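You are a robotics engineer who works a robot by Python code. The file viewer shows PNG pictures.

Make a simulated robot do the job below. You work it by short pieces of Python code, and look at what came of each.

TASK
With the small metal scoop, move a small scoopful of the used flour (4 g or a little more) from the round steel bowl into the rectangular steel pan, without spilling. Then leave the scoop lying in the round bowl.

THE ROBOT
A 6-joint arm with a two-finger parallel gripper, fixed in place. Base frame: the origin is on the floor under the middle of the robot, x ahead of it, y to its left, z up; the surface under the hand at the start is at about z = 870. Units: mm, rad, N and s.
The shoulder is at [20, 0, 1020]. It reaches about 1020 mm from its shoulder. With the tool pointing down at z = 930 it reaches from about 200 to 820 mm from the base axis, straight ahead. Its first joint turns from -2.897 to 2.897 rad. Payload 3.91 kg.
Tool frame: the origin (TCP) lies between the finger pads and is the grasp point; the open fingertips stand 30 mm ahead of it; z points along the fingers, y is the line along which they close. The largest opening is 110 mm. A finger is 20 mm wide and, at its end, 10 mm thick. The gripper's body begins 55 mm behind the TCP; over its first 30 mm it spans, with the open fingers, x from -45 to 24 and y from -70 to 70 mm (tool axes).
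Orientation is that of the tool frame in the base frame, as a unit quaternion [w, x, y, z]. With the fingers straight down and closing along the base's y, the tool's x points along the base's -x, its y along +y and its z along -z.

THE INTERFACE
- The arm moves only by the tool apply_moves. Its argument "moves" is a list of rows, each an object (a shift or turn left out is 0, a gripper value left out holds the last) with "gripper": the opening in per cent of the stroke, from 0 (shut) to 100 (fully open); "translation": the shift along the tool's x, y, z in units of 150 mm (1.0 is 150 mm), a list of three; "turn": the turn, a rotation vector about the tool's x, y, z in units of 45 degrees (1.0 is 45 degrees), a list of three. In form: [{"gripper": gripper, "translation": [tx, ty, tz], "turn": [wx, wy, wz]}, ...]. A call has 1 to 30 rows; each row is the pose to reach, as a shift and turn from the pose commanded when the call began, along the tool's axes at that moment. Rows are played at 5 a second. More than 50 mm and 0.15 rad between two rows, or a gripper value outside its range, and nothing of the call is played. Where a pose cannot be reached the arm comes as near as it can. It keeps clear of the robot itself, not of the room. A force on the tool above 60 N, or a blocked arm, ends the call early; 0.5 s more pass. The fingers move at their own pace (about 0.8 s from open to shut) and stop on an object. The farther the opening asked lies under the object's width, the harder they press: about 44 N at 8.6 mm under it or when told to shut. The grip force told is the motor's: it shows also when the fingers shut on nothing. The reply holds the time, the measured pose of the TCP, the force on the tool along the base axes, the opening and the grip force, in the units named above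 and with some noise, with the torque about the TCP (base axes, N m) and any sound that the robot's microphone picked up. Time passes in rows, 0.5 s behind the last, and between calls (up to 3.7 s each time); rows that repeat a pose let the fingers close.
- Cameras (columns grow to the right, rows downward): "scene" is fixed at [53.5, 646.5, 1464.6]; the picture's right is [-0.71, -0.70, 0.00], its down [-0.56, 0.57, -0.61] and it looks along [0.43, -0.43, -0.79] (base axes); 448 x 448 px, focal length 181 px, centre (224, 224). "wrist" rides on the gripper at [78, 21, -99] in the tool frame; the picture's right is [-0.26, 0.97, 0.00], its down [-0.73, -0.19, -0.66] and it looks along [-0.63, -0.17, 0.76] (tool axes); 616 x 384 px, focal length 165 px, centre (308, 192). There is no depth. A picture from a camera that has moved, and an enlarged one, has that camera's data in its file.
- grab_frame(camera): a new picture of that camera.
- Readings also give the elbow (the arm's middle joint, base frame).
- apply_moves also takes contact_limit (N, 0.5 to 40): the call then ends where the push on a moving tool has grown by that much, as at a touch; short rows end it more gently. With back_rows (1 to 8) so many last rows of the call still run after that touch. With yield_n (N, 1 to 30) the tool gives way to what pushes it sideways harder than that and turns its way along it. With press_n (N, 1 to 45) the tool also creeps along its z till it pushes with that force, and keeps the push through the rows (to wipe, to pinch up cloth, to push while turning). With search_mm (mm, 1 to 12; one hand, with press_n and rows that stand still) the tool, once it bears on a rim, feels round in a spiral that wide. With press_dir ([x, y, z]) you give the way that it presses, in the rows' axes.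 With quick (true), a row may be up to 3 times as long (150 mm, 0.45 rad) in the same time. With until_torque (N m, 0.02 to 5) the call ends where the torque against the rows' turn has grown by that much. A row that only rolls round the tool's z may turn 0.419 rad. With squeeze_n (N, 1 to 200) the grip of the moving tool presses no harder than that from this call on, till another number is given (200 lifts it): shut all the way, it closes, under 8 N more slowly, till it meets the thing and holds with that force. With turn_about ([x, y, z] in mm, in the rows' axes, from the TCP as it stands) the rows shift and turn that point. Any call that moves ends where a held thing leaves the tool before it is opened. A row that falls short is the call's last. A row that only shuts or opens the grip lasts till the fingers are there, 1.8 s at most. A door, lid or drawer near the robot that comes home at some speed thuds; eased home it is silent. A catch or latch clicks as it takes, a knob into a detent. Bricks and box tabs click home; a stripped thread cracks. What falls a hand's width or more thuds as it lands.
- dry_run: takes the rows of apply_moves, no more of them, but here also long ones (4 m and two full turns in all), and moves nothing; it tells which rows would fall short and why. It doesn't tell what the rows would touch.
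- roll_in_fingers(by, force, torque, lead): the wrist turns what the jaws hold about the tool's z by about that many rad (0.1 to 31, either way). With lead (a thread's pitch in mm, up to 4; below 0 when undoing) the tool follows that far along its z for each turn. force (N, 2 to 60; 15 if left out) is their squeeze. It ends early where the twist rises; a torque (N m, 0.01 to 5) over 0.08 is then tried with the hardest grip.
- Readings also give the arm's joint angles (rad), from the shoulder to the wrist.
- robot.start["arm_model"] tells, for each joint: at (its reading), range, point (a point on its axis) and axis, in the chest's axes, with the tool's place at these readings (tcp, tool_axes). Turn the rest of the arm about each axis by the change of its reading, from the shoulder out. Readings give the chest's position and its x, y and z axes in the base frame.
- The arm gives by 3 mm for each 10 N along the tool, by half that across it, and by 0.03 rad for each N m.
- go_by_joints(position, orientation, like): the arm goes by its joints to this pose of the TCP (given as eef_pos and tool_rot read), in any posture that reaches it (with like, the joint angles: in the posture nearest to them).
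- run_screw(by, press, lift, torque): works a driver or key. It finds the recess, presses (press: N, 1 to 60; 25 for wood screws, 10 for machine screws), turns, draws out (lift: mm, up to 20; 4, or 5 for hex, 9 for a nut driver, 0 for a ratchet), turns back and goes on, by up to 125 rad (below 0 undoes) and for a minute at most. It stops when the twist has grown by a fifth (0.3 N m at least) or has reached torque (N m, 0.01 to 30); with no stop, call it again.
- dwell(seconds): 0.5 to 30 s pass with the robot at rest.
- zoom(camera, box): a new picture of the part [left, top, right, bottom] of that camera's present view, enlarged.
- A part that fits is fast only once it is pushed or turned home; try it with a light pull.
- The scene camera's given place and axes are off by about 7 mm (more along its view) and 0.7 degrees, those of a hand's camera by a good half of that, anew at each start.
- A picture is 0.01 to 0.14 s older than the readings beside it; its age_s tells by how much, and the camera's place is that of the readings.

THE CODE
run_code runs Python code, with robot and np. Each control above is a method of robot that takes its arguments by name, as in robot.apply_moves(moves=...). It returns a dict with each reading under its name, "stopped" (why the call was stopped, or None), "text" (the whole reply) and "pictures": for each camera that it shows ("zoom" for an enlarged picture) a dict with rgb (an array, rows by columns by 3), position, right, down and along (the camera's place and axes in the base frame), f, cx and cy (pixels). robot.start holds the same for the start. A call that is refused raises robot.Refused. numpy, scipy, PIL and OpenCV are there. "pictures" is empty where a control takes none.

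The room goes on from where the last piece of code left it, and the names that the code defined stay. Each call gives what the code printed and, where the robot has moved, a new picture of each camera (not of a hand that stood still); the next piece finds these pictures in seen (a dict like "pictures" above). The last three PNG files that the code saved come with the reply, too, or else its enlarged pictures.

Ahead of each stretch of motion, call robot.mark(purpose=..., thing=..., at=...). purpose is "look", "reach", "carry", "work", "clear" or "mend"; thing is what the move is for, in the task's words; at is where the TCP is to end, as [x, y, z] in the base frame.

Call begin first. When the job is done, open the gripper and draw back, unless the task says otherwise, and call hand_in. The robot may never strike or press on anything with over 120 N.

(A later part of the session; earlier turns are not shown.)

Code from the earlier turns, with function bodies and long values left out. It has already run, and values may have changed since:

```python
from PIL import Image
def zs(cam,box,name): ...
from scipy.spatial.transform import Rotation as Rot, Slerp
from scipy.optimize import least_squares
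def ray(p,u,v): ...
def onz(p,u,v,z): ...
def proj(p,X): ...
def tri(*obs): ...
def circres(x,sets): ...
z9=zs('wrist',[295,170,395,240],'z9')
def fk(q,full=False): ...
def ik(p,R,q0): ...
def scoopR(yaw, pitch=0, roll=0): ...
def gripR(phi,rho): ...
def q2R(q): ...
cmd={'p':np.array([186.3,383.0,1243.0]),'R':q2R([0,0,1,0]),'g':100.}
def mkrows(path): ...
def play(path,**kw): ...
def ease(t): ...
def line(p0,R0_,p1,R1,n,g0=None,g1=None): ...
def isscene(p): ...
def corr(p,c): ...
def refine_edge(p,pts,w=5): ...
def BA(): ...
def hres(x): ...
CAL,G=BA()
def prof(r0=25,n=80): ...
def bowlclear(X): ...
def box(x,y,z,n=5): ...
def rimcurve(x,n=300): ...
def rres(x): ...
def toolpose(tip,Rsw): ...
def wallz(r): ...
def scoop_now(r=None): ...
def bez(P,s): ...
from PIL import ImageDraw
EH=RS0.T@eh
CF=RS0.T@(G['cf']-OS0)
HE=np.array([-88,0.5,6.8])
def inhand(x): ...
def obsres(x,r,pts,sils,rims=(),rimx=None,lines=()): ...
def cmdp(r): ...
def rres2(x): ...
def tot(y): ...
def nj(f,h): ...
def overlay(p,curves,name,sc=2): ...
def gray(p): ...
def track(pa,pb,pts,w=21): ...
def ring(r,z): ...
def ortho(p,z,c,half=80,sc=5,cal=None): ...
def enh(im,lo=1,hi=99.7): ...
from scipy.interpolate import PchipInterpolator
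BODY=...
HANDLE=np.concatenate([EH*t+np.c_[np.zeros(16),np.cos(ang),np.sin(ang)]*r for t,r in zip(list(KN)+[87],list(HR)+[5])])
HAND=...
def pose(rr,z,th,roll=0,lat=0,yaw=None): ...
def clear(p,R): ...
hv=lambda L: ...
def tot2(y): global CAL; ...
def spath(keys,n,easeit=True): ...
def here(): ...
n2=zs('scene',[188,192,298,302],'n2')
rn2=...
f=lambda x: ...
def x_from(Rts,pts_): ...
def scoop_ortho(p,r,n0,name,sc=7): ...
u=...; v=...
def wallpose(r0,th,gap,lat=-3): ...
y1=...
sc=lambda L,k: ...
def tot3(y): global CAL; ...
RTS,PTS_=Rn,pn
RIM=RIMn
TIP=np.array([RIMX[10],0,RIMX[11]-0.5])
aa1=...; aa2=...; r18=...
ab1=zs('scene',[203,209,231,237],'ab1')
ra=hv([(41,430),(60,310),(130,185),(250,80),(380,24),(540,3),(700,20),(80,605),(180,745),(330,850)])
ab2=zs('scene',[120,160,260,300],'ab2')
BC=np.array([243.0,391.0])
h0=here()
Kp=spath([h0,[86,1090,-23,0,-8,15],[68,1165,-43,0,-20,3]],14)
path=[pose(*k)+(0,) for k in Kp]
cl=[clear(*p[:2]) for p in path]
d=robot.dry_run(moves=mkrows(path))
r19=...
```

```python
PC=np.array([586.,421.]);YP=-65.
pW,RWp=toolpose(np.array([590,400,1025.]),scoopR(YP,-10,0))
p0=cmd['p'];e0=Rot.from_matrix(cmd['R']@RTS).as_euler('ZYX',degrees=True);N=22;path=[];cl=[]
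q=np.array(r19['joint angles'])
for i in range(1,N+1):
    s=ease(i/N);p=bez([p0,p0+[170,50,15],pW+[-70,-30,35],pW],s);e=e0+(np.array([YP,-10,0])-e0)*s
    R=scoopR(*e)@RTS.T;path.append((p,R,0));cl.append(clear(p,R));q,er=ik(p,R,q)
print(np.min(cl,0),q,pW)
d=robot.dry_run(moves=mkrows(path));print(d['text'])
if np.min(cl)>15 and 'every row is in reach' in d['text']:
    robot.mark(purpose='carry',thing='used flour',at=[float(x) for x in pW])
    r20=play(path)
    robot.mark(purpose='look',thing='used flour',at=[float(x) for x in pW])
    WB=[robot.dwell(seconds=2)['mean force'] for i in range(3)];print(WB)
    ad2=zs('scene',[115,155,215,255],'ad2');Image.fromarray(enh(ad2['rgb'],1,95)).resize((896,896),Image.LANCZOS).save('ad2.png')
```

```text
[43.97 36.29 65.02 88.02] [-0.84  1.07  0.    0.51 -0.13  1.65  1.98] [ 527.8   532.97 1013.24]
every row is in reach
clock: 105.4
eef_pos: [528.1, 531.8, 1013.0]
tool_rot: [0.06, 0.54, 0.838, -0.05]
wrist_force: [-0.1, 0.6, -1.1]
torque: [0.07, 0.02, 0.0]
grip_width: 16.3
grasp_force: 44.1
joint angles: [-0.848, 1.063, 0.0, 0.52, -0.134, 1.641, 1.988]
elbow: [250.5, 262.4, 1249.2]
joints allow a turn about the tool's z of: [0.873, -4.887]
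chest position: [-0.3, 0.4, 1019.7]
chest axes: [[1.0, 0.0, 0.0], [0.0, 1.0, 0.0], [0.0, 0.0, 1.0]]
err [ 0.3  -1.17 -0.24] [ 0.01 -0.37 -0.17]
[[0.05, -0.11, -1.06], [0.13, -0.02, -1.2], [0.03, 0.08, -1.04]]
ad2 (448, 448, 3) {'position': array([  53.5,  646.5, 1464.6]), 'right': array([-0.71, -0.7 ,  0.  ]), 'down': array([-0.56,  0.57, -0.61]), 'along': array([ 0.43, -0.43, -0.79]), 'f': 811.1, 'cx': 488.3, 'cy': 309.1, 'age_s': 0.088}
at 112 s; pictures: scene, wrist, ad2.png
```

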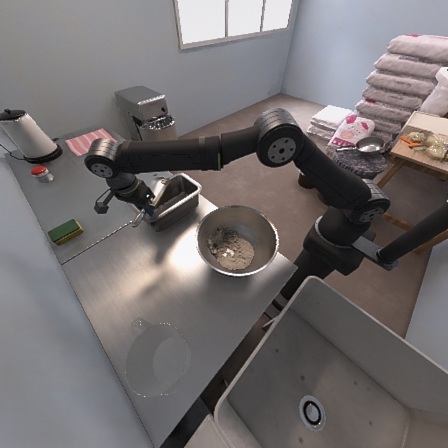

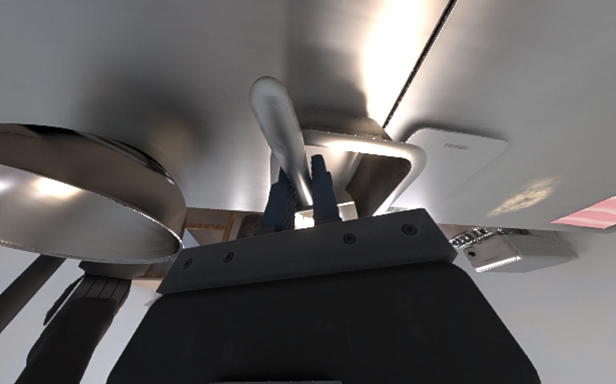

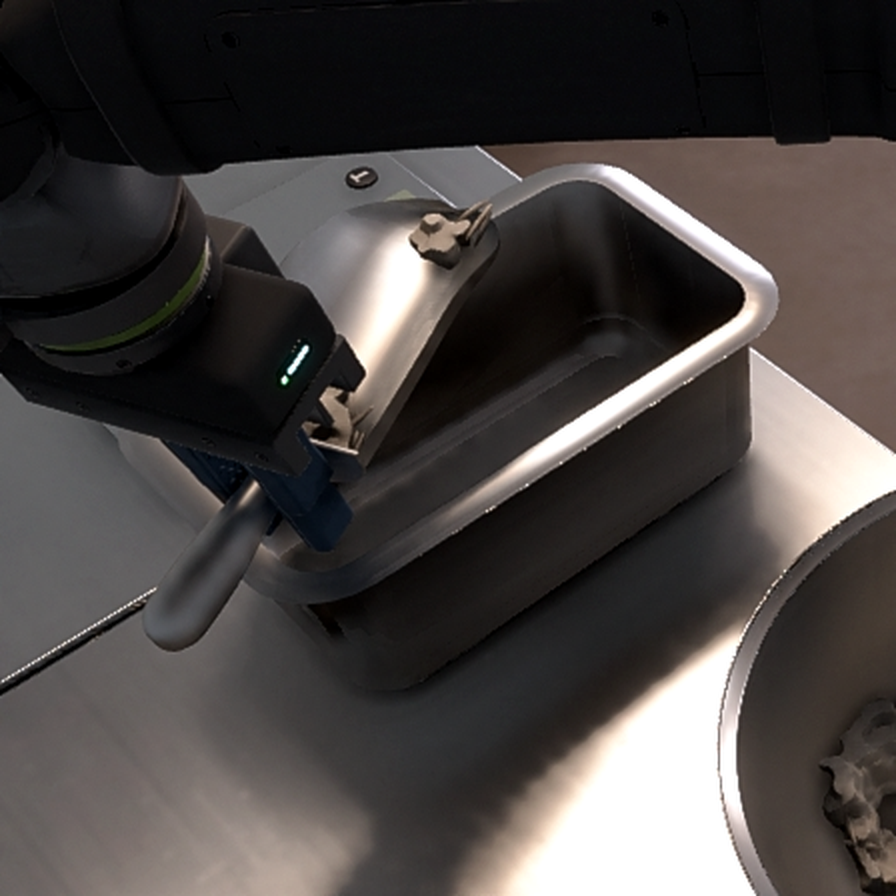

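```python
Wp=seen['wrist']
print('pan inner by wrist',[onz(corr(Wp,CAL),u,v,960)[:2] for u,v in [(330,146),(385,155),(410,166),(400,183),(374,213)]])
PX=(528,647);PY=(304,537)
def panclear(X):
    dx=np.minimum(X[:,0]-PX[0],PX[1]-X[:,0]);dy=np.minimum(X[:,1]-PY[0],PY[1]-X[:,1]);d=np.minimum(dx,dy);up=X[:,2]-962
    inside=np.minimum(np.where(up>0,np.hypot(d,up),d-0.06*(-up)),X[:,2]-870)
    outside=np.where(d>-16,up,np.where(up>0,np.hypot(d+16,up),-d-16))
    return np.where(d>0,inside,outside)
def pclear(p,R):
    Rw=R@RTS;ow=p+R@PTS_
    return np.array([panclear(HAND@R.T+p).min(),panclear(HANDLE@Rw.T+ow).min(),panclear(BODY@Rw.T+ow).min(),panclear(RIM@Rw.T+ow).min()])
def wpath(keys,n):
    Kk=np.array(keys,float);t=np.r_[0,np.cumsum(np.linalg.norm(np.diff(Kk*[1,1,1,2,2,2],axis=0),axis=1))];f=PchipInterpolator(t/t[-1],Kk)
    u=np.arange(1,n+1)/n;u=0.3*u+0.7*ease(u)
    return [toolpose(k[:3],scoopR(*k[3:]))+(0,) for k in f(u)]
def wnow():
    tp,Rw,ow=scoop_now();return list(tp)+list(Rot.from_matrix(Rw).as_euler('ZYX',degrees=True))
path=wpath([wnow(),[591,400,962,-72,18,0],[592,408,915,-78,48,0],[593,420,903,-80,82,0]],26)
cl=np.array([pclear(*p[:2]) for p in path]);print(cl.min(0))
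q=np.array(r20['joint angles'])
for p in path[::4]+path[-1:]: q,er=ik(p[0],p[1],q);print(q,round(er,1),fk(q,True)[2][[3,5]].ravel())
d=robot.dry_run(moves=mkrows(path));print(d['text'])
if cl.min()>7 and 'every row is in reach' in d['text']:
    robot.mark(purpose='work',thing='used flour',at=[float(x) for x in path[-1][0]])
    r21=play(path)
    ae1=zs('wrist',[230,75,390,235],'ae1')
    ae2=zs('scene',[120,150,215,245],'ae2');Image.fromarray(enh(ae2['rgb'],1,92)).resize((896,896),Image.LANCZOS).save('ae2.png')
```

```text
pan inner by wrist [array([552.6 , 539.54]), array([612.99, 537.34]), array([649.3 , 527.28]), array([654.48, 499.86]), array([653.92, 430.6 ])]
[19.57 39.12 12.75 12.99]
[-0.84  1.06  0.    0.52 -0.11  1.64  1.98] 0.0 [ 255.02  262.94 1249.83  521.77  560.69 1216.18]
[-0.8   1.04  0.    0.55  0.01  1.57  1.98] 0.0 [ 261.4   249.86 1257.63  539.16  536.66 1218.39]
[-0.73  0.99  0.    0.65  0.23  1.44  1.94] 0.0 [ 269.44  223.76 1274.65  565.31  488.49 1217.05]
[-0.63  0.93  0.    0.8   0.53  1.27  1.81] 0.0 [ 277.29  188.83 1294.29  592.02  419.15 1200.26]
[-0.52  0.89  0.    0.97  0.92  1.18  1.55] 0.0 [ 286.04  153.94 1307.36  611.39  341.56 1166.33]
[-0.42  0.89  0.    1.09  1.29  1.24  1.27] 0.0 [ 299.89  126.22 1307.67  624.25  271.91 1121.92]
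[-0.36  0.92  0.    1.15  1.51  1.36  1.1 ] 0.0 [ 315.77  112.36 1297.31  631.35  231.71 1080.27]
[-0.35  0.93  0.    1.15  1.54  1.38  1.08] 0.0 [ 318.29  110.85 1295.21  632.27  227.   1074.14]
every row is in reach
clock: 117.2
eef_pos: [590.7, 425.5, 1050.7]
tool_rot: [-0.516, 0.475, 0.575, 0.421]
wrist_force: [0.4, 0.0, -0.4]
torque: [0.01, -0.04, 0.01]
grip_width: 16.3
grasp_force: 43.7
joint angles: [-0.354, 0.927, 0.0, 1.157, 1.546, 1.377, 1.077]
elbow: [319.6, 106.4, 1295.6]
joints allow a turn about the tool's z of: [1.92, -4.014]
chest position: [-0.2, 0.4, 1019.7]
chest axes: [[1.0, 0.0, -0.0001], [0.0, 1.0, 0.0], [0.0001, 0.0, 1.0]]
err [-0.97 -1.    0.58] [ 0.28 -0.05 -0.26]
ae1 (384, 616, 3) {'position': array([ 631. ,  343.4, 1140.1]), 'right': array([ 0.95,  0.16, -0.26]), 'down': array([-0.05, -0.76, -0.65]), 'along': array([-0.3 ,  0.63, -0.71]), 'f': 395.3, 'cx': 303.2, 'cy': 280.8, 'age_s': 0.041}
ae2 (448, 448, 3) {'position': array([  53.5,  646.5, 1464.6]), 'right': array([-0.71, -0.7 ,  0.  ]), 'down': array([-0.56,  0.57, -0.61]), 'along': array([ 0.43, -0.43, -0.79]), 'f': 853.8, 'cx': 490.4, 'cy': 349.0, 'age_s': 0.096}
at 118 s; pictures: scene, wrist, ae1.png, ae2.png
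```

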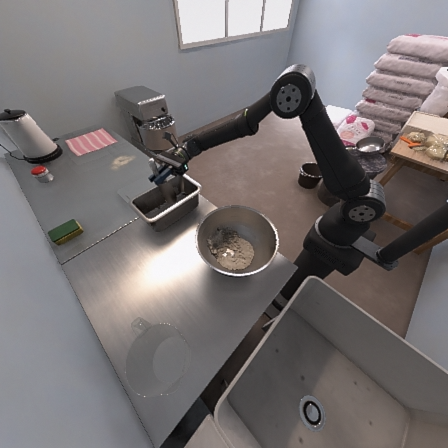

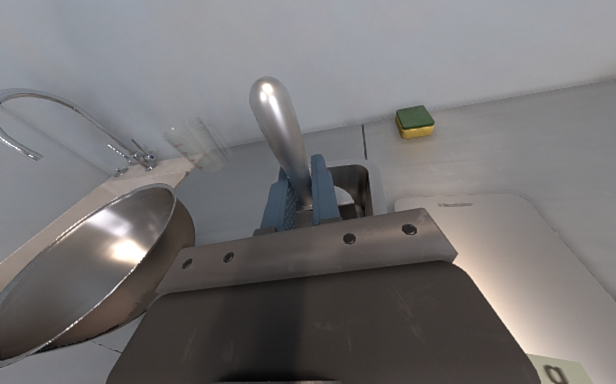

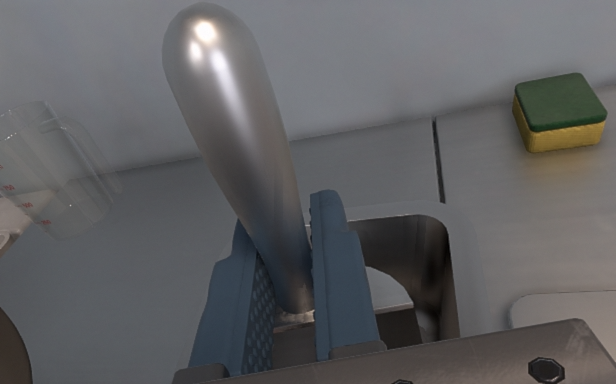

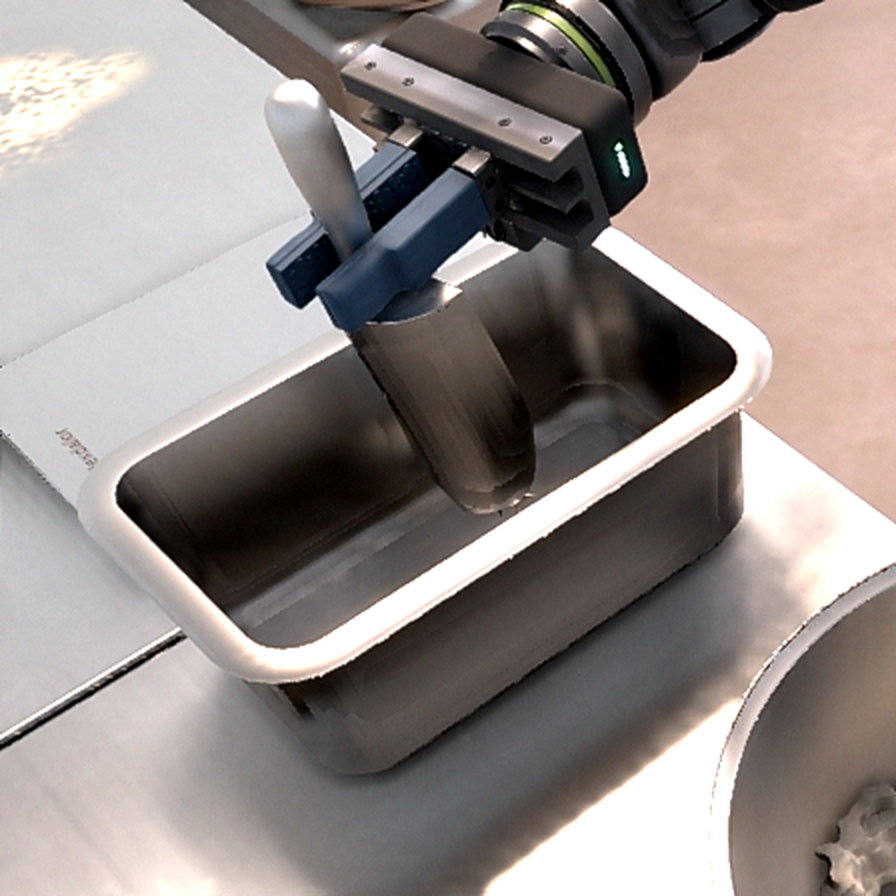

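```python
af=zs('scene',[156,188,188,220],'af');Image.fromarray(enh(af['rgb'],1,85)).resize((896,896),Image.LANCZOS).save('af.png')
```

```text
af (448, 448, 3) {'position': array([  53.5,  646.5, 1464.6]), 'right': array([-0.71, -0.7 ,  0.  ]), 'down': array([-0.56,  0.57, -0.61]), 'along': array([ 0.43, -0.43, -0.79]), 'f': 2534.6, 'cx': 952.0, 'cy': 504.0, 'age_s': 0.096}
at 118 s; pictures: af.png
```

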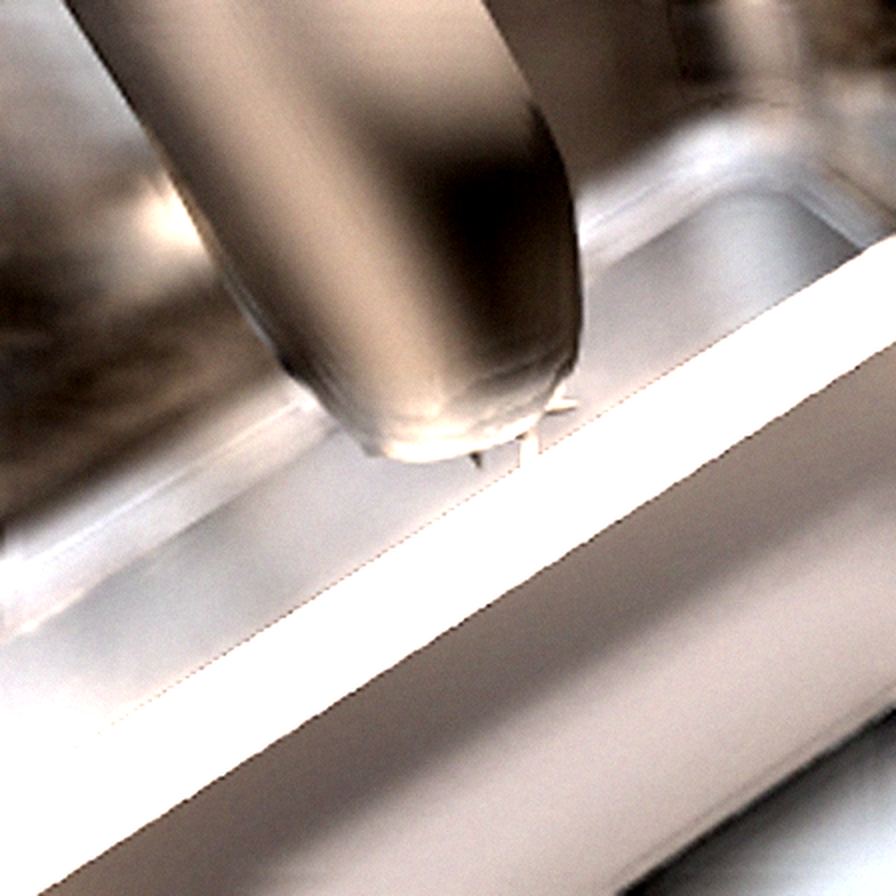

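```python
path=wpath([wnow(),[593,420,928,-80,114,0]],9)
pe,Re=path[-1][:2]
path+=[(pe+[0,0,12],Re,0),(pe,Re,0),(pe+[0,0,12],Re,0),(pe,Re,0)]
cl=np.array([pclear(*p[:2]) for p in path]);print(cl.min(0),(HAND@Re.T+pe)[:,2].min())
q,er=ik(pe,Re,np.array(r21['joint angles']));print(q,er,fk(q,True)[2][[3,5]])
d=robot.dry_run(moves=mkrows(path));print(d['text'])
if cl.min()>7 and 'every row is in reach' in d['text']:
    robot.mark(purpose='work',thing='used flour',at=[float(x) for x in pe])
    r22=play(path)
    af2=zs('scene',[152,182,192,222],'af2');Image.fromarray(enh(af2['rgb'],1,85)).resize((896,896),Image.LANCZOS).save('af2.png')
```

```text
[17.29 89.36  9.46  9.52] 899.9485693473727
[-0.26  1.07  0.    1.18  1.95  1.8   0.91] 4.5243904451315817e-13 [[ 362.67   92.18 1246.  ]
 [ 642.82  167.15  968.8 ]]
every row is in reach
clock: 121.3
eef_pos: [605.9, 348.2, 1057.4]
tool_rot: [0.652, -0.338, -0.415, -0.537]
wrist_force: [0.8, -0.1, -2.1]
torque: [-0.02, 0.0, -0.01]
grip_width: 16.3
grasp_force: 43.7
joint angles: [-0.262, 1.072, 0.0, 1.189, 1.953, 1.801, 0.906]
elbow: [361.2, 92.2, 1248.7]
joints allow a turn about the tool's z of: [2.094, -3.84]
chest position: [-0.3, 0.4, 1019.7]
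chest axes: [[1.0, 0.0, 0.0], [0.0, 1.0, 0.0], [0.0, 0.0, 1.0]]
err [ 0.52 -0.53  1.12] [ 0.01  0.1  -0.24]
af2 (448, 448, 3) {'position': array([  53.5,  646.5, 1464.6]), 'right': array([-0.71, -0.7 ,  0.  ]), 'down': array([-0.56,  0.57, -0.61]), 'along': array([ 0.43, -0.43, -0.79]), 'f': 2027.7, 'cx': 806.4, 'cy': 470.4, 'age_s': 0.073}
at 121 s; pictures: scene, wrist, af2.png
```

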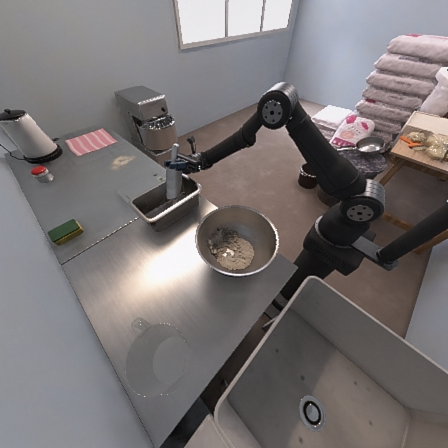

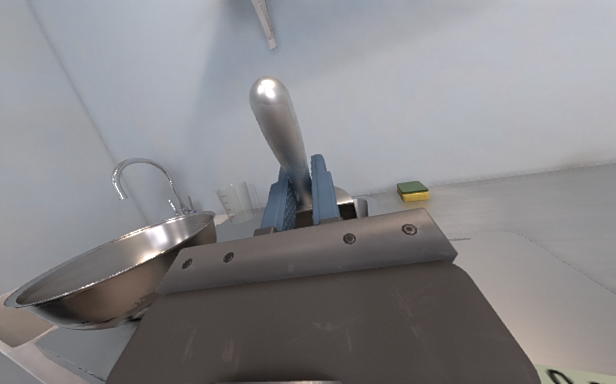

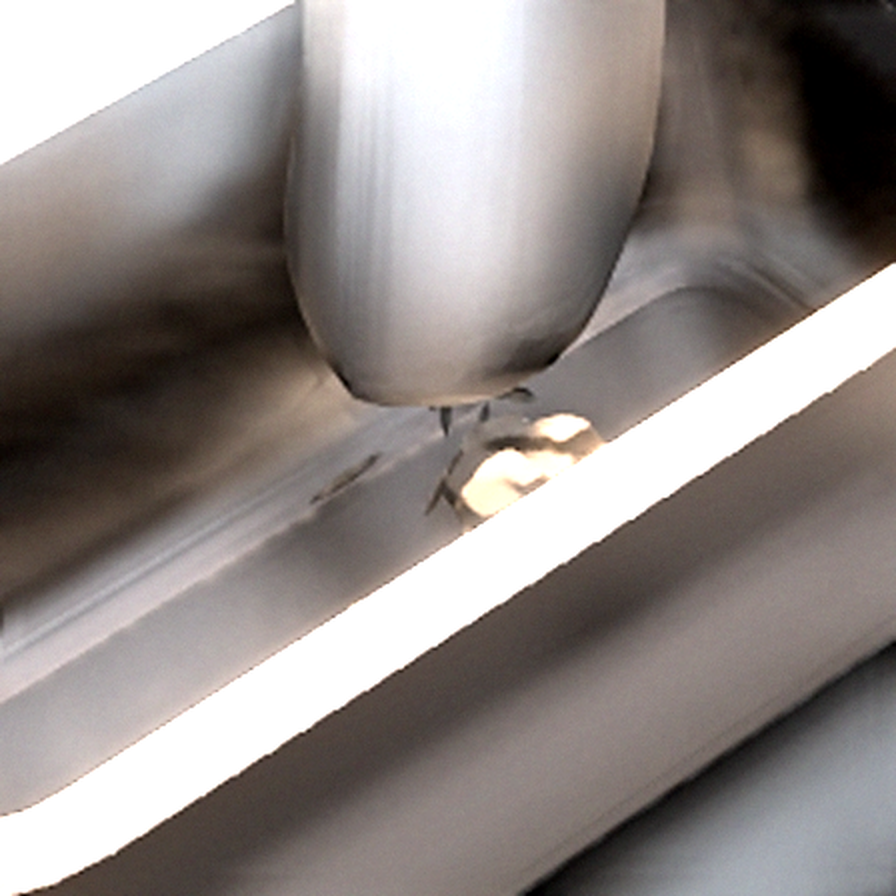

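```python
path=wpath([wnow(),[592,408,960,-80,70,0],[580,370,1020,-76,25,0],[545,312,1062,-72,-2,0]],22)
cl=np.array([pclear(*p[:2]) for p in path]);print(cl.min(0),path[-1][0])
d=robot.dry_run(moves=mkrows(path));print(d['text'])
if cl.min()>7 and 'every row is in reach' in d['text']:
    robot.mark(purpose='carry',thing='small metal scoop',at=[float(x) for x in path[-1][0]])
    r23=play(path)
    Wq=robot.grab_frame(camera='wrist')['pictures']['wrist'];u,v=proj(corr(Wq,CAL),[595,400,875])[0];print(u,v)
    ag1=zs('wrist',[int(u-51),int(v-32),int(u+51),int(v+32)],'ag1');Image.fromarray(enh(ag1['rgb'],1,97)).resize((1232,768),Image.LANCZOS).save('ag1.png')
    ag2=zs('scene',[120,140,225,245],'ag2');Image.fromarray(enh(ag2['rgb'],1,92)).resize((896,896),Image.LANCZOS).save('ag2.png')
```

```text
[12.2  89.27 13.42 12.25] [ 499.4   451.75 1070.78]
every row is in reach
Traceback (most recent call last):
  File "code54", line 7, in <module>
    r23=play(path)
  File "code6", line 14, in play
    r=robot.apply_moves(moves=mkrows(path),**kw)
Refused: row 16 steps farther than a row can; nothing moved
at 121 s; pictures: scene, wrist
```

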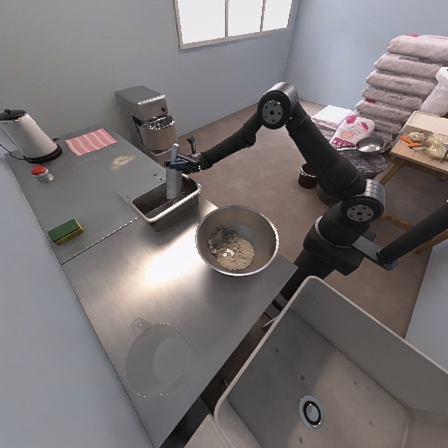

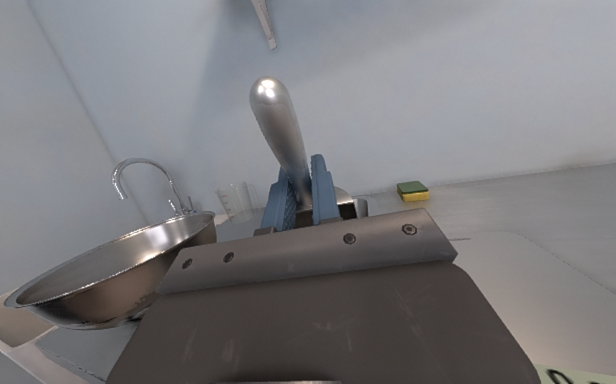

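```python
path=wpath([wnow(),[592,408,960,-80,70,0],[580,370,1020,-76,25,0],[545,312,1062,-72,-2,0]],26)
robot.mark(purpose='carry',thing='small metal scoop',at=[float(x) for x in path[-1][0]])
r23=play(path)
Wq=robot.grab_frame(camera='wrist')['pictures']['wrist'];u,v=proj(corr(Wq,CAL),[595,400,875])[0];print(u,v)
ag1=zs('wrist',[int(u-51),int(v-32),int(u+51),int(v+32)],'ag1');Image.fromarray(enh(ag1['rgb'],1,97)).resize((1232,768),Image.LANCZOS).save('ag1.png')
ag2=zs('scene',[120,140,225,245],'ag2');Image.fromarray(enh(ag2['rgb'],1,92)).resize((896,896),Image.LANCZOS).save('ag2.png')
```

```text
Traceback (most recent call last):
  File "code55", line 4, in <module>
    r23=play(path)
  File "code6", line 14, in play
    r=robot.apply_moves(moves=mkrows(path),**kw)
Refused: row 19 steps farther than a row can; nothing moved
at 121 s; pictures: scene, wrist
```

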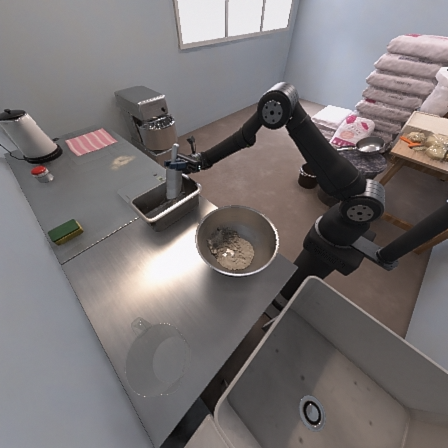

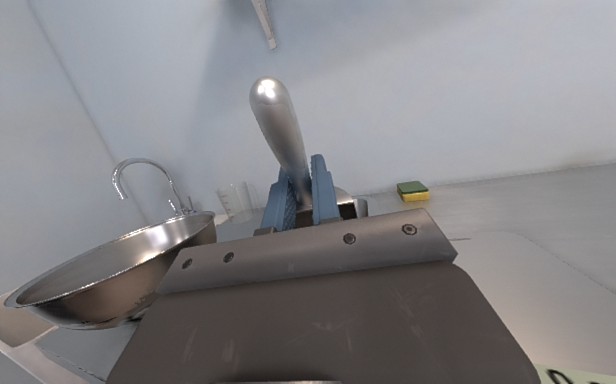

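```python
print(np.array(wnow()))
def steps(path):
    P=[(cmd['p'],cmd['R'])]+[p[:2] for p in path]
    return np.max([[np.linalg.norm(b[0]-a[0]),Rot.from_matrix(b[1]@a[1].T).magnitude()] for a,b in zip(P[:-1],P[1:])],0)
path=wpath([[593,420,928,-80,114,0],[592,408,960,-80,70,0],[580,370,1020,-76,25,0],[545,312,1062,-72,-2,0]],23)
cl=np.array([pclear(*p[:2]) for p in path]);print(cl.min(0),steps(path))
d=robot.dry_run(moves=mkrows(path));print(d['text'])
if cl.min()>7 and 'every row is in reach' in d['text'] and steps(path)[1]<0.149:
    robot.mark(purpose='carry',thing='small metal scoop',at=[float(x) for x in path[-1][0]])
    r23=play(path)
    Wq=robot.grab_frame(camera='wrist')['pictures']['wrist'];u,v=proj(corr(Wq,CAL),[595,400,875])[0];print(u,v)
    ag1=zs('wrist',[int(u-51),int(v-32),int(u+51),int(v+32)],'ag1');Image.fromarray(enh(ag1['rgb'],1,97)).resize((1232,768),Image.LANCZOS).save('ag1.png')
    ag2=zs('scene',[120,140,225,245],'ag2');Image.fromarray(enh(ag2['rgb'],1,92)).resize((896,896),Image.LANCZOS).save('ag2.png')
```

```text
[593. 420. 928. 100.  66. 180.]
[23.46 93.8  11.87 10.07] [16.06  0.13]
every row is in reach
clock: 126.5
eef_pos: [499.1, 452.4, 1071.1]
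tool_rot: [0.0, 0.589, 0.808, -0.017]
wrist_force: [0.3, -0.5, -0.4]
torque: [0.07, 0.02, 0.03]
grip_width: 16.3
grasp_force: 44.1
joint angles: [-0.757, 0.766, 0.0, 0.899, -0.003, 1.51, 2.018]
elbow: [217.2, 186.2, 1344.4]
joints allow a turn about the tool's z of: [0.873, -4.887]
chest position: [-0.3, 0.4, 1019.7]
chest axes: [[1.0, 0.0, 0.0], [0.0, 1.0, 0.0], [0.0, 0.0, 1.0]]
err [-0.3   0.65  0.32] [-0.41 -0.04  0.11]
357.8849947185007 143.08616387624824
ag1 (384, 616, 3) {'position': array([ 497.4,  534.9, 1168.6]), 'right': array([ 1.  ,  0.05, -0.02]), 'down': array([ 0.05, -0.74,  0.67]), 'along': array([ 0.02, -0.67, -0.74]), 'f': 988.3, 'cx': 14.0, 'cy': 486.0, 'age_s': 0.024}
ag2 (448, 448, 3) {'position': array([  53.5,  646.5, 1464.6]), 'right': array([-0.71, -0.7 ,  0.  ]), 'down': array([-0.56,  0.57, -0.61]), 'along': array([ 0.43, -0.43, -0.79]), 'f': 772.5, 'cx': 443.7, 'cy': 358.4, 'age_s': 0.082}
at 127 s; pictures: scene, wrist, ag1.png, ag2.png
```

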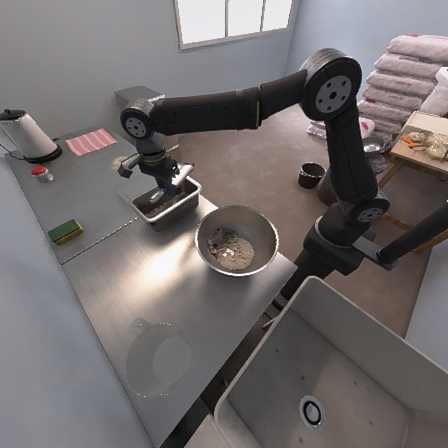

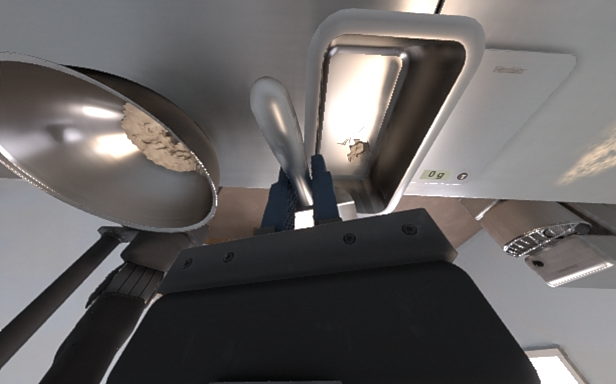

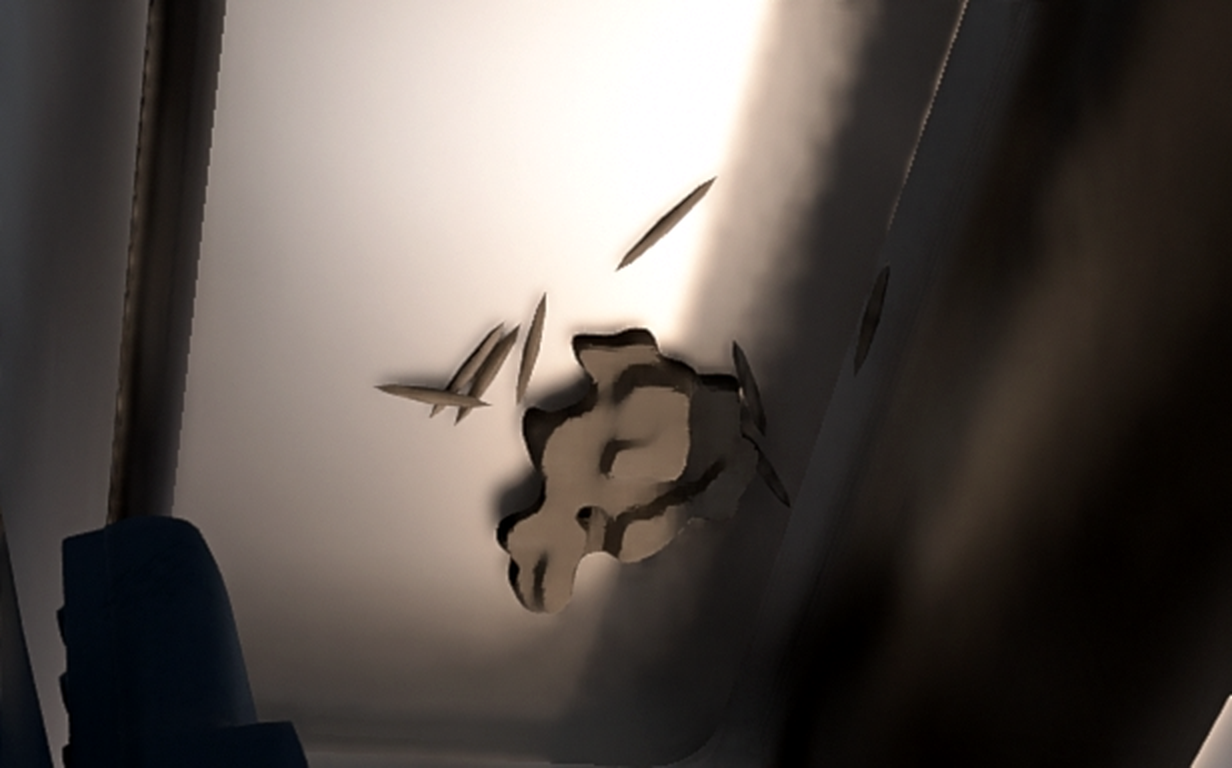

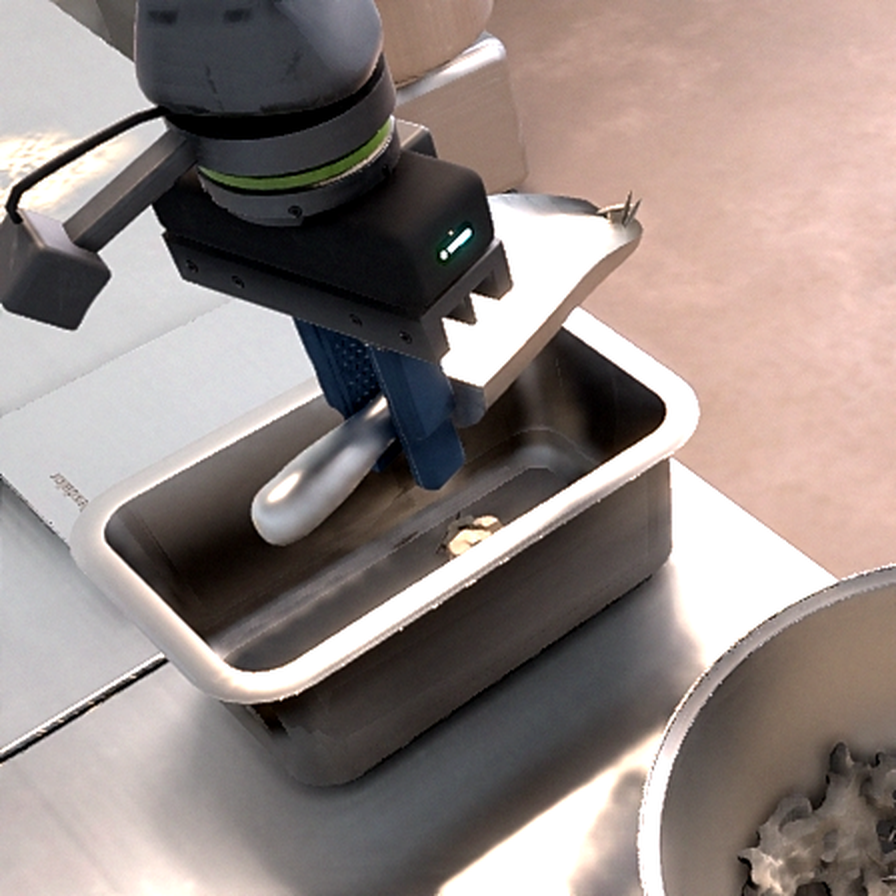

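```python
def area(p,pts,z):
    X=np.array([onz(corr(p,CAL),u,v,z)[:2] for u,v in pts]);return 0.5*abs(np.sum(X[:,0]*np.roll(X[:,1],1)-X[:,1]*np.roll(X[:,0],1)))
base=hv([(578,345),(650,340),(662,362),(700,385),(738,385),(755,450),(750,485),(725,518),(690,522),(668,550),(630,562),(605,553),(580,558),(570,600),(545,613),(518,590),(508,535),(540,510),(543,475),(535,425),(590,405),(595,380)])
top=hv([(620,400),(650,386),(688,395),(688,470),(665,492),(615,518),(597,507),(575,520),(583,550),(570,600),(545,610),(543,480),(552,430),(595,408)])
print(area(ag1,base,876),area(ag1,top,882))
Image.fromarray((255*(enh(ortho(ag1,877,[598,392],45,10,CAL),1,80)/255.)**.7).astype(np.uint8)).save('o1.png')
ah=zs('scene',[163,192,189,214],'ah');Image.fromarray(enh(ah['rgb'],1,80)).resize((896,896),Image.LANCZOS).save('ah.png')
```

```text
1102.1857378471323 478.159528279255
ah (448, 448, 3) {'position': array([  53.5,  646.5, 1464.6]), 'right': array([-0.71, -0.7 ,  0.  ]), 'down': array([-0.56,  0.57, -0.61]), 'along': array([ 0.43, -0.43, -0.79]), 'f': 2896.7, 'cx': 992.0, 'cy': 560.0, 'age_s': 0.082}
at 127 s; pictures: o1.png, ah.png
```

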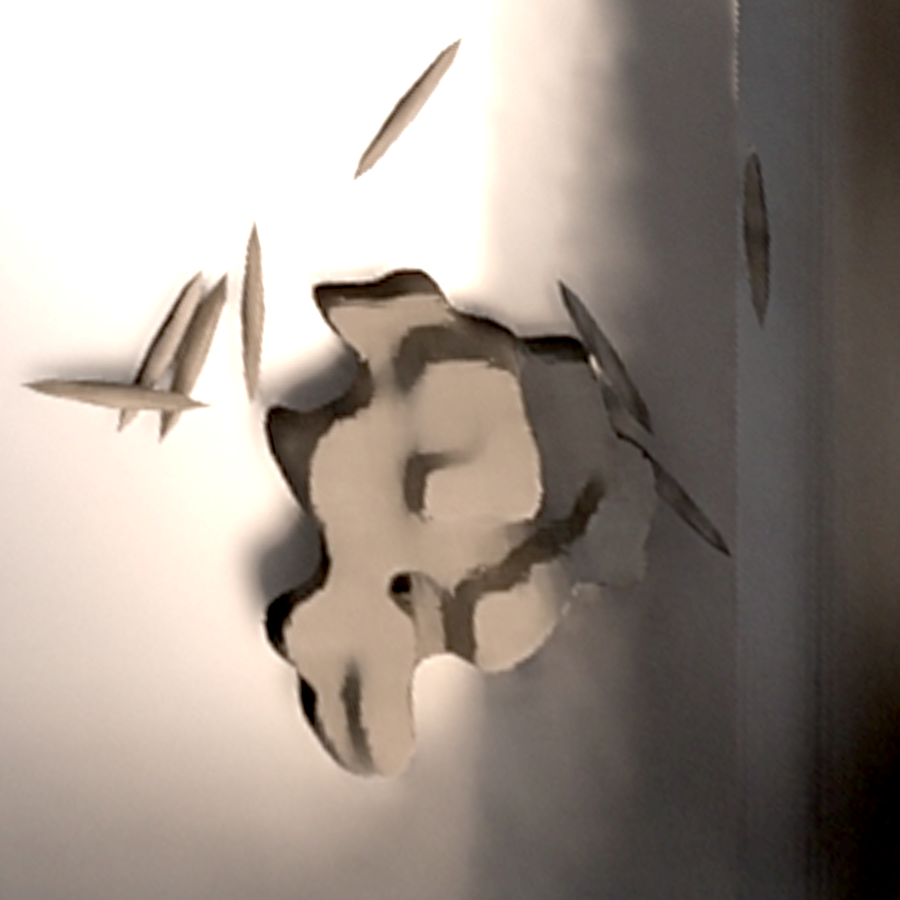

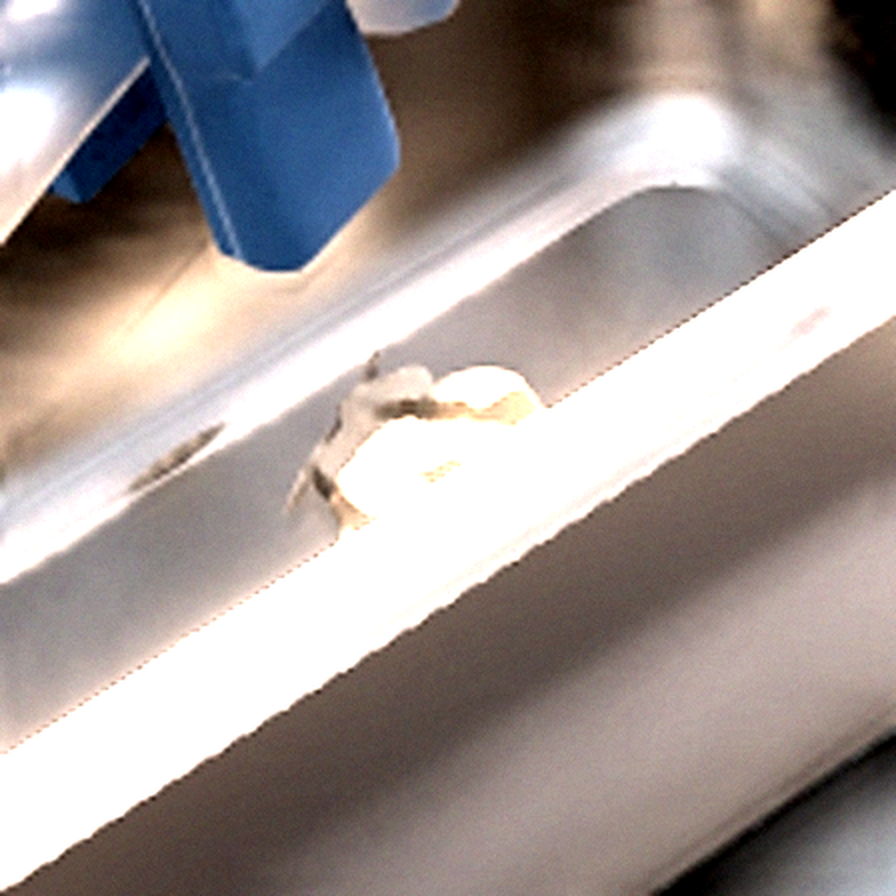

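```python
ai=zs('scene',[188,194,286,292],'ai');Image.fromarray(enh(ai['rgb'],1,85)).resize((896,896),Image.LANCZOS).save('ai.png')
im=Image.fromarray((255*(enh(ortho(ai,886,BC,110,4,CAL),1,97)/255.)**.75).astype(np.uint8));dr=ImageDraw.Draw(im)
for x in range(-100,101,20):
    for y in range(-100,101,20): dr.ellipse([(x+110)*4-1,(110-y)*4-1,(x+110)*4+1,(110-y)*4+1],fill='red' if x==0 or y==0 else 'cyan')
im.save('o1.png')
a=np.linspace(0,2*np.pi,120)
overlay(ai,[(ring(129.5,994),'red'),(ring(68.2,884.5),'lime')],'o2')
```

```text
ai (448, 448, 3) {'position': array([  53.5,  646.5, 1464.6]), 'right': array([-0.71, -0.7 ,  0.  ]), 'down': array([-0.56,  0.57, -0.61]), 'along': array([ 0.43, -0.43, -0.79]), 'f': 827.6, 'cx': 164.6, 'cy': 137.1, 'age_s': 0.082}
at 127 s; pictures: ai.png, o1.png, o2.png
```

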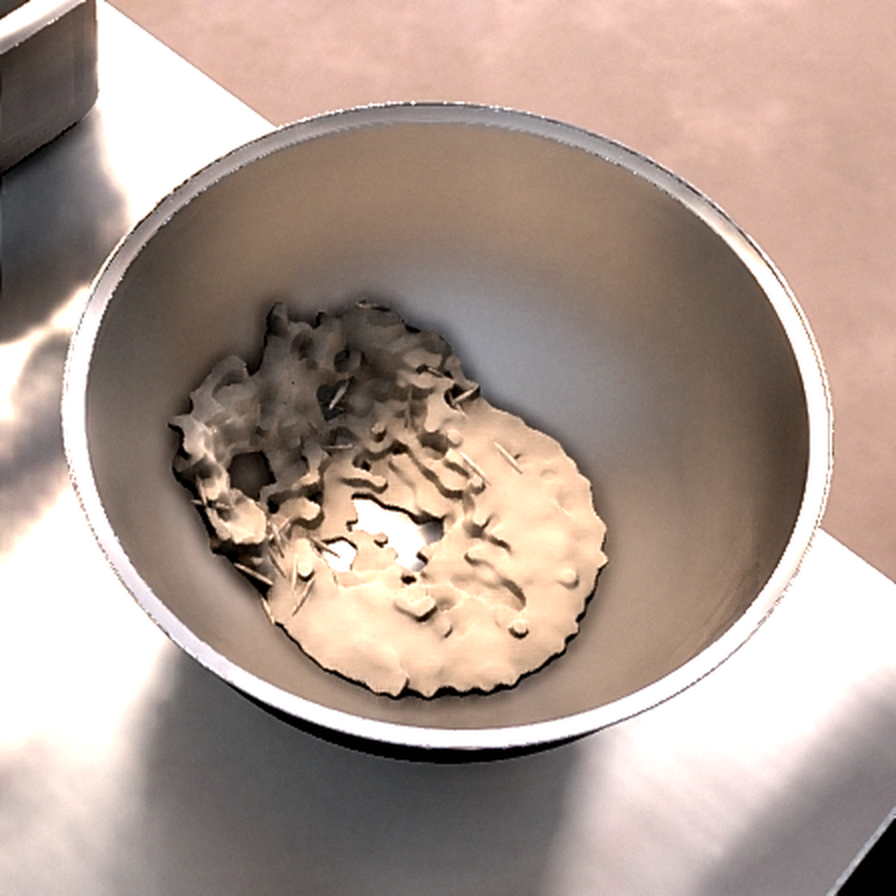

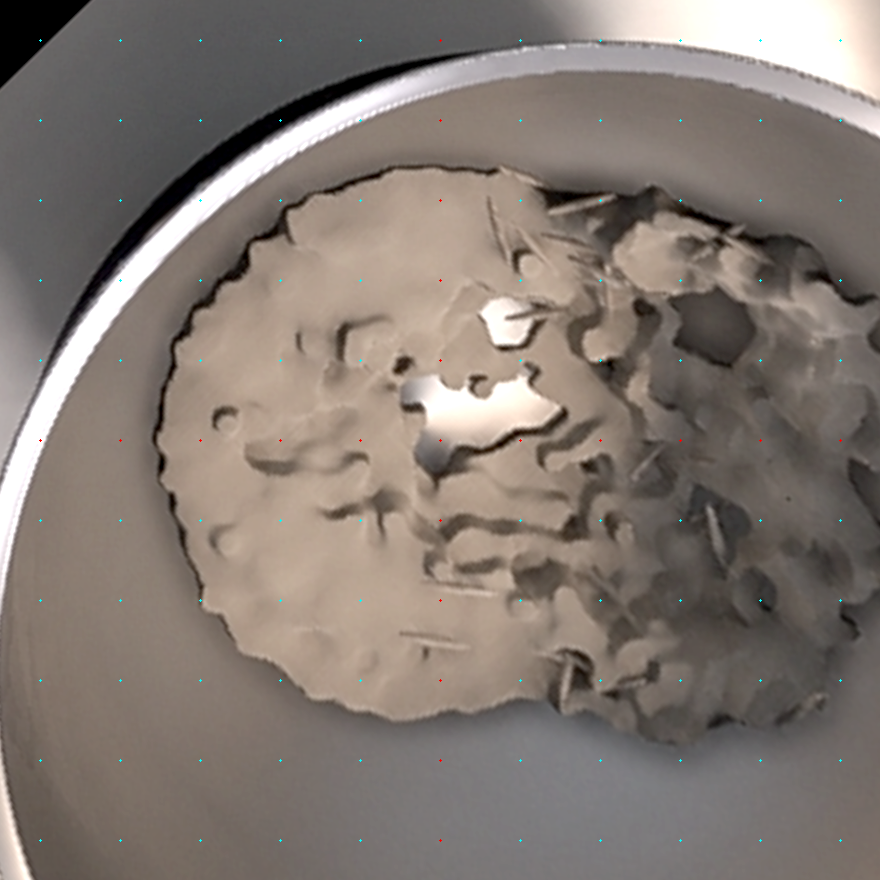

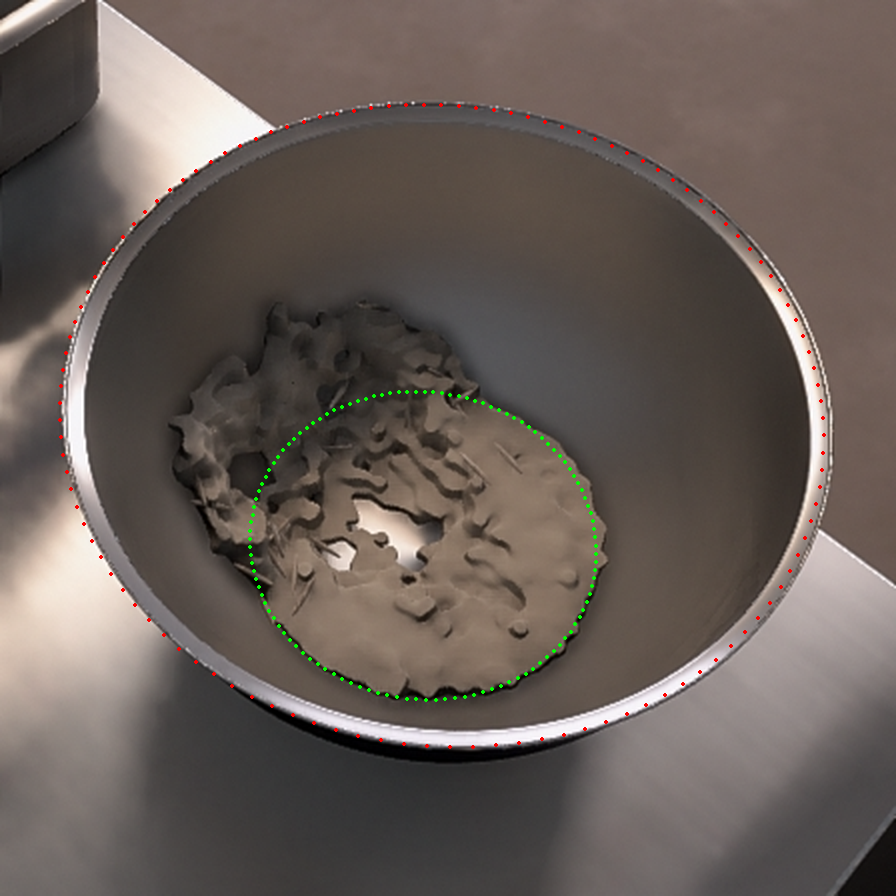

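```python
BC=np.array([242.0,389.6])
aj=robot.zoom(camera='wrist',box=[230,75,390,235])['pictures']['zoom']
Image.fromarray(np.vstack([np.hstack([p['rgb'][0:110,140:290] for p in (y1,aa1,aj)]),np.hstack([p['rgb'][250:360,300:450] for p in (y1,aa1,aj)])])).resize((1350,660),Image.LANCZOS).save('o1.png')
Rt=q2R(r23['tool_rot']);pt=np.array(r23['eef_pos']);piv=PTS_+RTS@EH*15
for dth in (0,2):
    dR=Rot.from_rotvec([0,np.radians(dth),0]).as_matrix()
    print(dth,proj(corr(aj,CAL),np.array([pt+Rt@(piv+dR@(PTS_+RTS@X-piv)) for X in (HE,CF)])).ravel(),piv+dR@(PTS_+RTS@TIP-piv))
```

```text
0 [190.95  -7.19 419.62 298.82] [-146.88    1.18   10.67]
2 [188.6   -4.71 419.36 298.7 ] [-146.45    1.18   15.89]
at 127 s; pictures: o1.png
```

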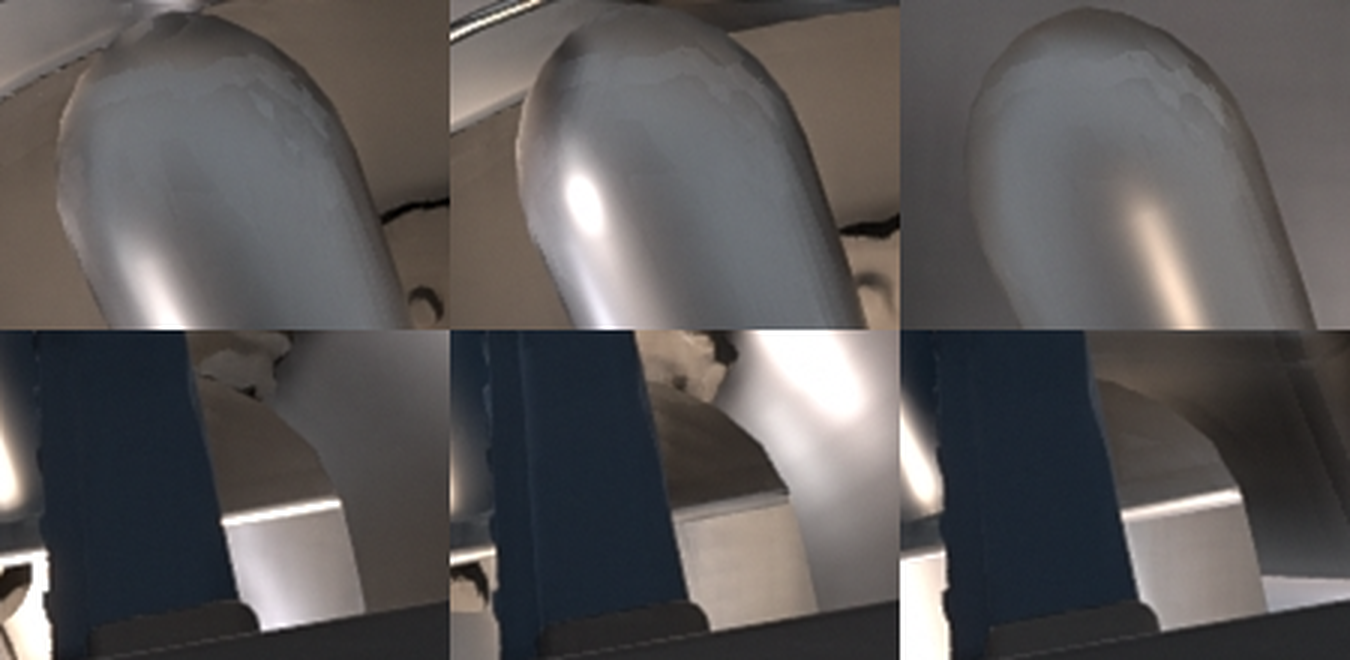

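```python
YAW=-62.;H=np.array([np.cos(np.radians(YAW)),np.sin(np.radians(YAW))]);Lf=np.array([-H[1],H[0]])
h0=here();print(np.array(h0))
wk=[wallpose(*a,lat=0) for a in [(16,45.5,2.2),(35,40.5,1.8),(50,36.3,1.0),(62,32.5,1.0),(72,29.5,1.4),(82,26,1.7),(91,22,2.4)]]
K1=spath([h0,[130,1045,6,0,90,-66],[80,1000,18,0,15,-63],[50,935,32,0,0,YAW],[18,896,44,0,0,YAW],[8,883,47,0,0,YAW]],26)
K2=spath([K1[-1]]+wk,30,False)
K3=spath([K2[-1],[100,925,15,0,0,YAW],[106,955,7.5,0,0,YAW],[106,985,1,0,0,YAW],[101,1040,-11,0,0,YAW],[88,1100,-25,0,0,YAW],[70,1160,-41,0,0,YAW]],26)
PP=[[pose(*k)+(0,) for k in Kk] for Kk in (K1,K2,K3)];CL=[np.array([clear(*p[:2]) for p in P]) for P in PP]
for c in CL: print(c.min(0))
print(np.array([pclear(*p[:2]) for p in PP[0]]).min(0),steps(PP[0]))
q=np.array(r23['joint angles'])
for p in PP[0][::3]+PP[1][::6]+PP[2][::3]: q,er=ik(p[0],p[1],q);print(q,round(er,1),fk(q,True)[2][5])
d=robot.dry_run(moves=mkrows(PP[0][1::3]+PP[1][4::5]+PP[2][1::2]));print(d['text'])
```

```text
[ 210.77 1062.     -2.     -0.    231.1   -72.  ]
[ 7.51 25.49 24.79 12.32]
[ 8.39 10.37 12.2   0.92]
[47.52  9.45 20.64  2.72]
[ 79.58 102.22  88.39  99.63] [23.46  0.05]
[-0.77  0.73  0.    0.95  0.01  1.48  2.02] 0.0 [ 488.16  454.34 1276.53]
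[-0.83  0.61  0.    1.14  0.04  1.4   2.04] 0.0 [ 429.5   446.5  1278.46]
[-0.9   0.49  0.    1.32  0.1   1.31  2.05] 0.0 [ 364.87  433.87 1278.26]
[-0.97  0.39  0.    1.48  0.19  1.21  2.04] 0.0 [ 306.53  415.47 1273.1 ]
[-1.    0.31  0.    1.63  0.33  1.07  1.96] 0.0 [ 267.84  390.24 1254.07]
[-0.99  0.3   0.    1.73  0.51  0.97  1.81] 0.0 [ 263.43  369.29 1225.07]
[-0.95  0.32  0.    1.8   0.72  0.89  1.61] 0.0 [ 268.71  350.36 1192.89]
[-0.92  0.35  0.    1.85  0.94  0.87  1.39] 0.0 [ 275.94  336.76 1165.71]
[-0.9   0.39  0.    1.88  1.1   0.87  1.24] 0.0 [ 279.47  330.12 1142.18]
[-0.9   0.4   0.    1.88  1.13  0.87  1.19] 0.0 [ 280.22  328.72 1132.68]
[-0.9   0.41  0.    1.89  1.06  0.84  1.24] 0.0 [ 279.97  329.18 1129.79]
[-0.91  0.4   0.    1.88  0.92  0.82  1.35] 0.0 [ 277.65  333.54 1134.61]
[-0.93  0.4   0.    1.86  0.78  0.81  1.47] 0.0 [ 274.13  340.16 1141.75]
[-0.94  0.39  0.    1.84  0.64  0.82  1.6 ] 0.0 [ 270.38  347.23 1151.55]
[-0.98  0.38  0.    1.81  0.47  0.85  1.77] 0.0 [ 262.91  361.27 1163.35]
[-1.02  0.38  0.    1.78  0.31  0.9   1.92] 0.0 [ 253.85  378.32 1175.6 ]
[-1.06  0.38  0.    1.72  0.15  0.99  2.07] 0.0 [ 241.78  401.02 1192.73]
[-1.12  0.39  0.    1.65  0.02  1.12  2.2 ] 0.0 [ 227.55  427.78 1210.73]
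[-1.17  0.42  0.    1.57 -0.1   1.26  2.3 ] 0.0 [ 211.95  457.12 1225.4 ]
[-1.22  0.45  0.    1.5  -0.2   1.41  2.37] 0.0 [ 196.51  486.16 1234.76]
[-1.26  0.49  0.    1.43 -0.28  1.55  2.41] 0.0 [ 182.4   512.7  1238.36]
[-1.29  0.53  0.    1.38 -0.36  1.67  2.43] 0.0 [ 171.19  533.77 1236.87]
[-1.31  0.56  0.    1.34 -0.42  1.76  2.44] 0.0 [ 163.46  548.32 1233.14]
every row is in reach
at 127 s; pictures: scene, wrist
```

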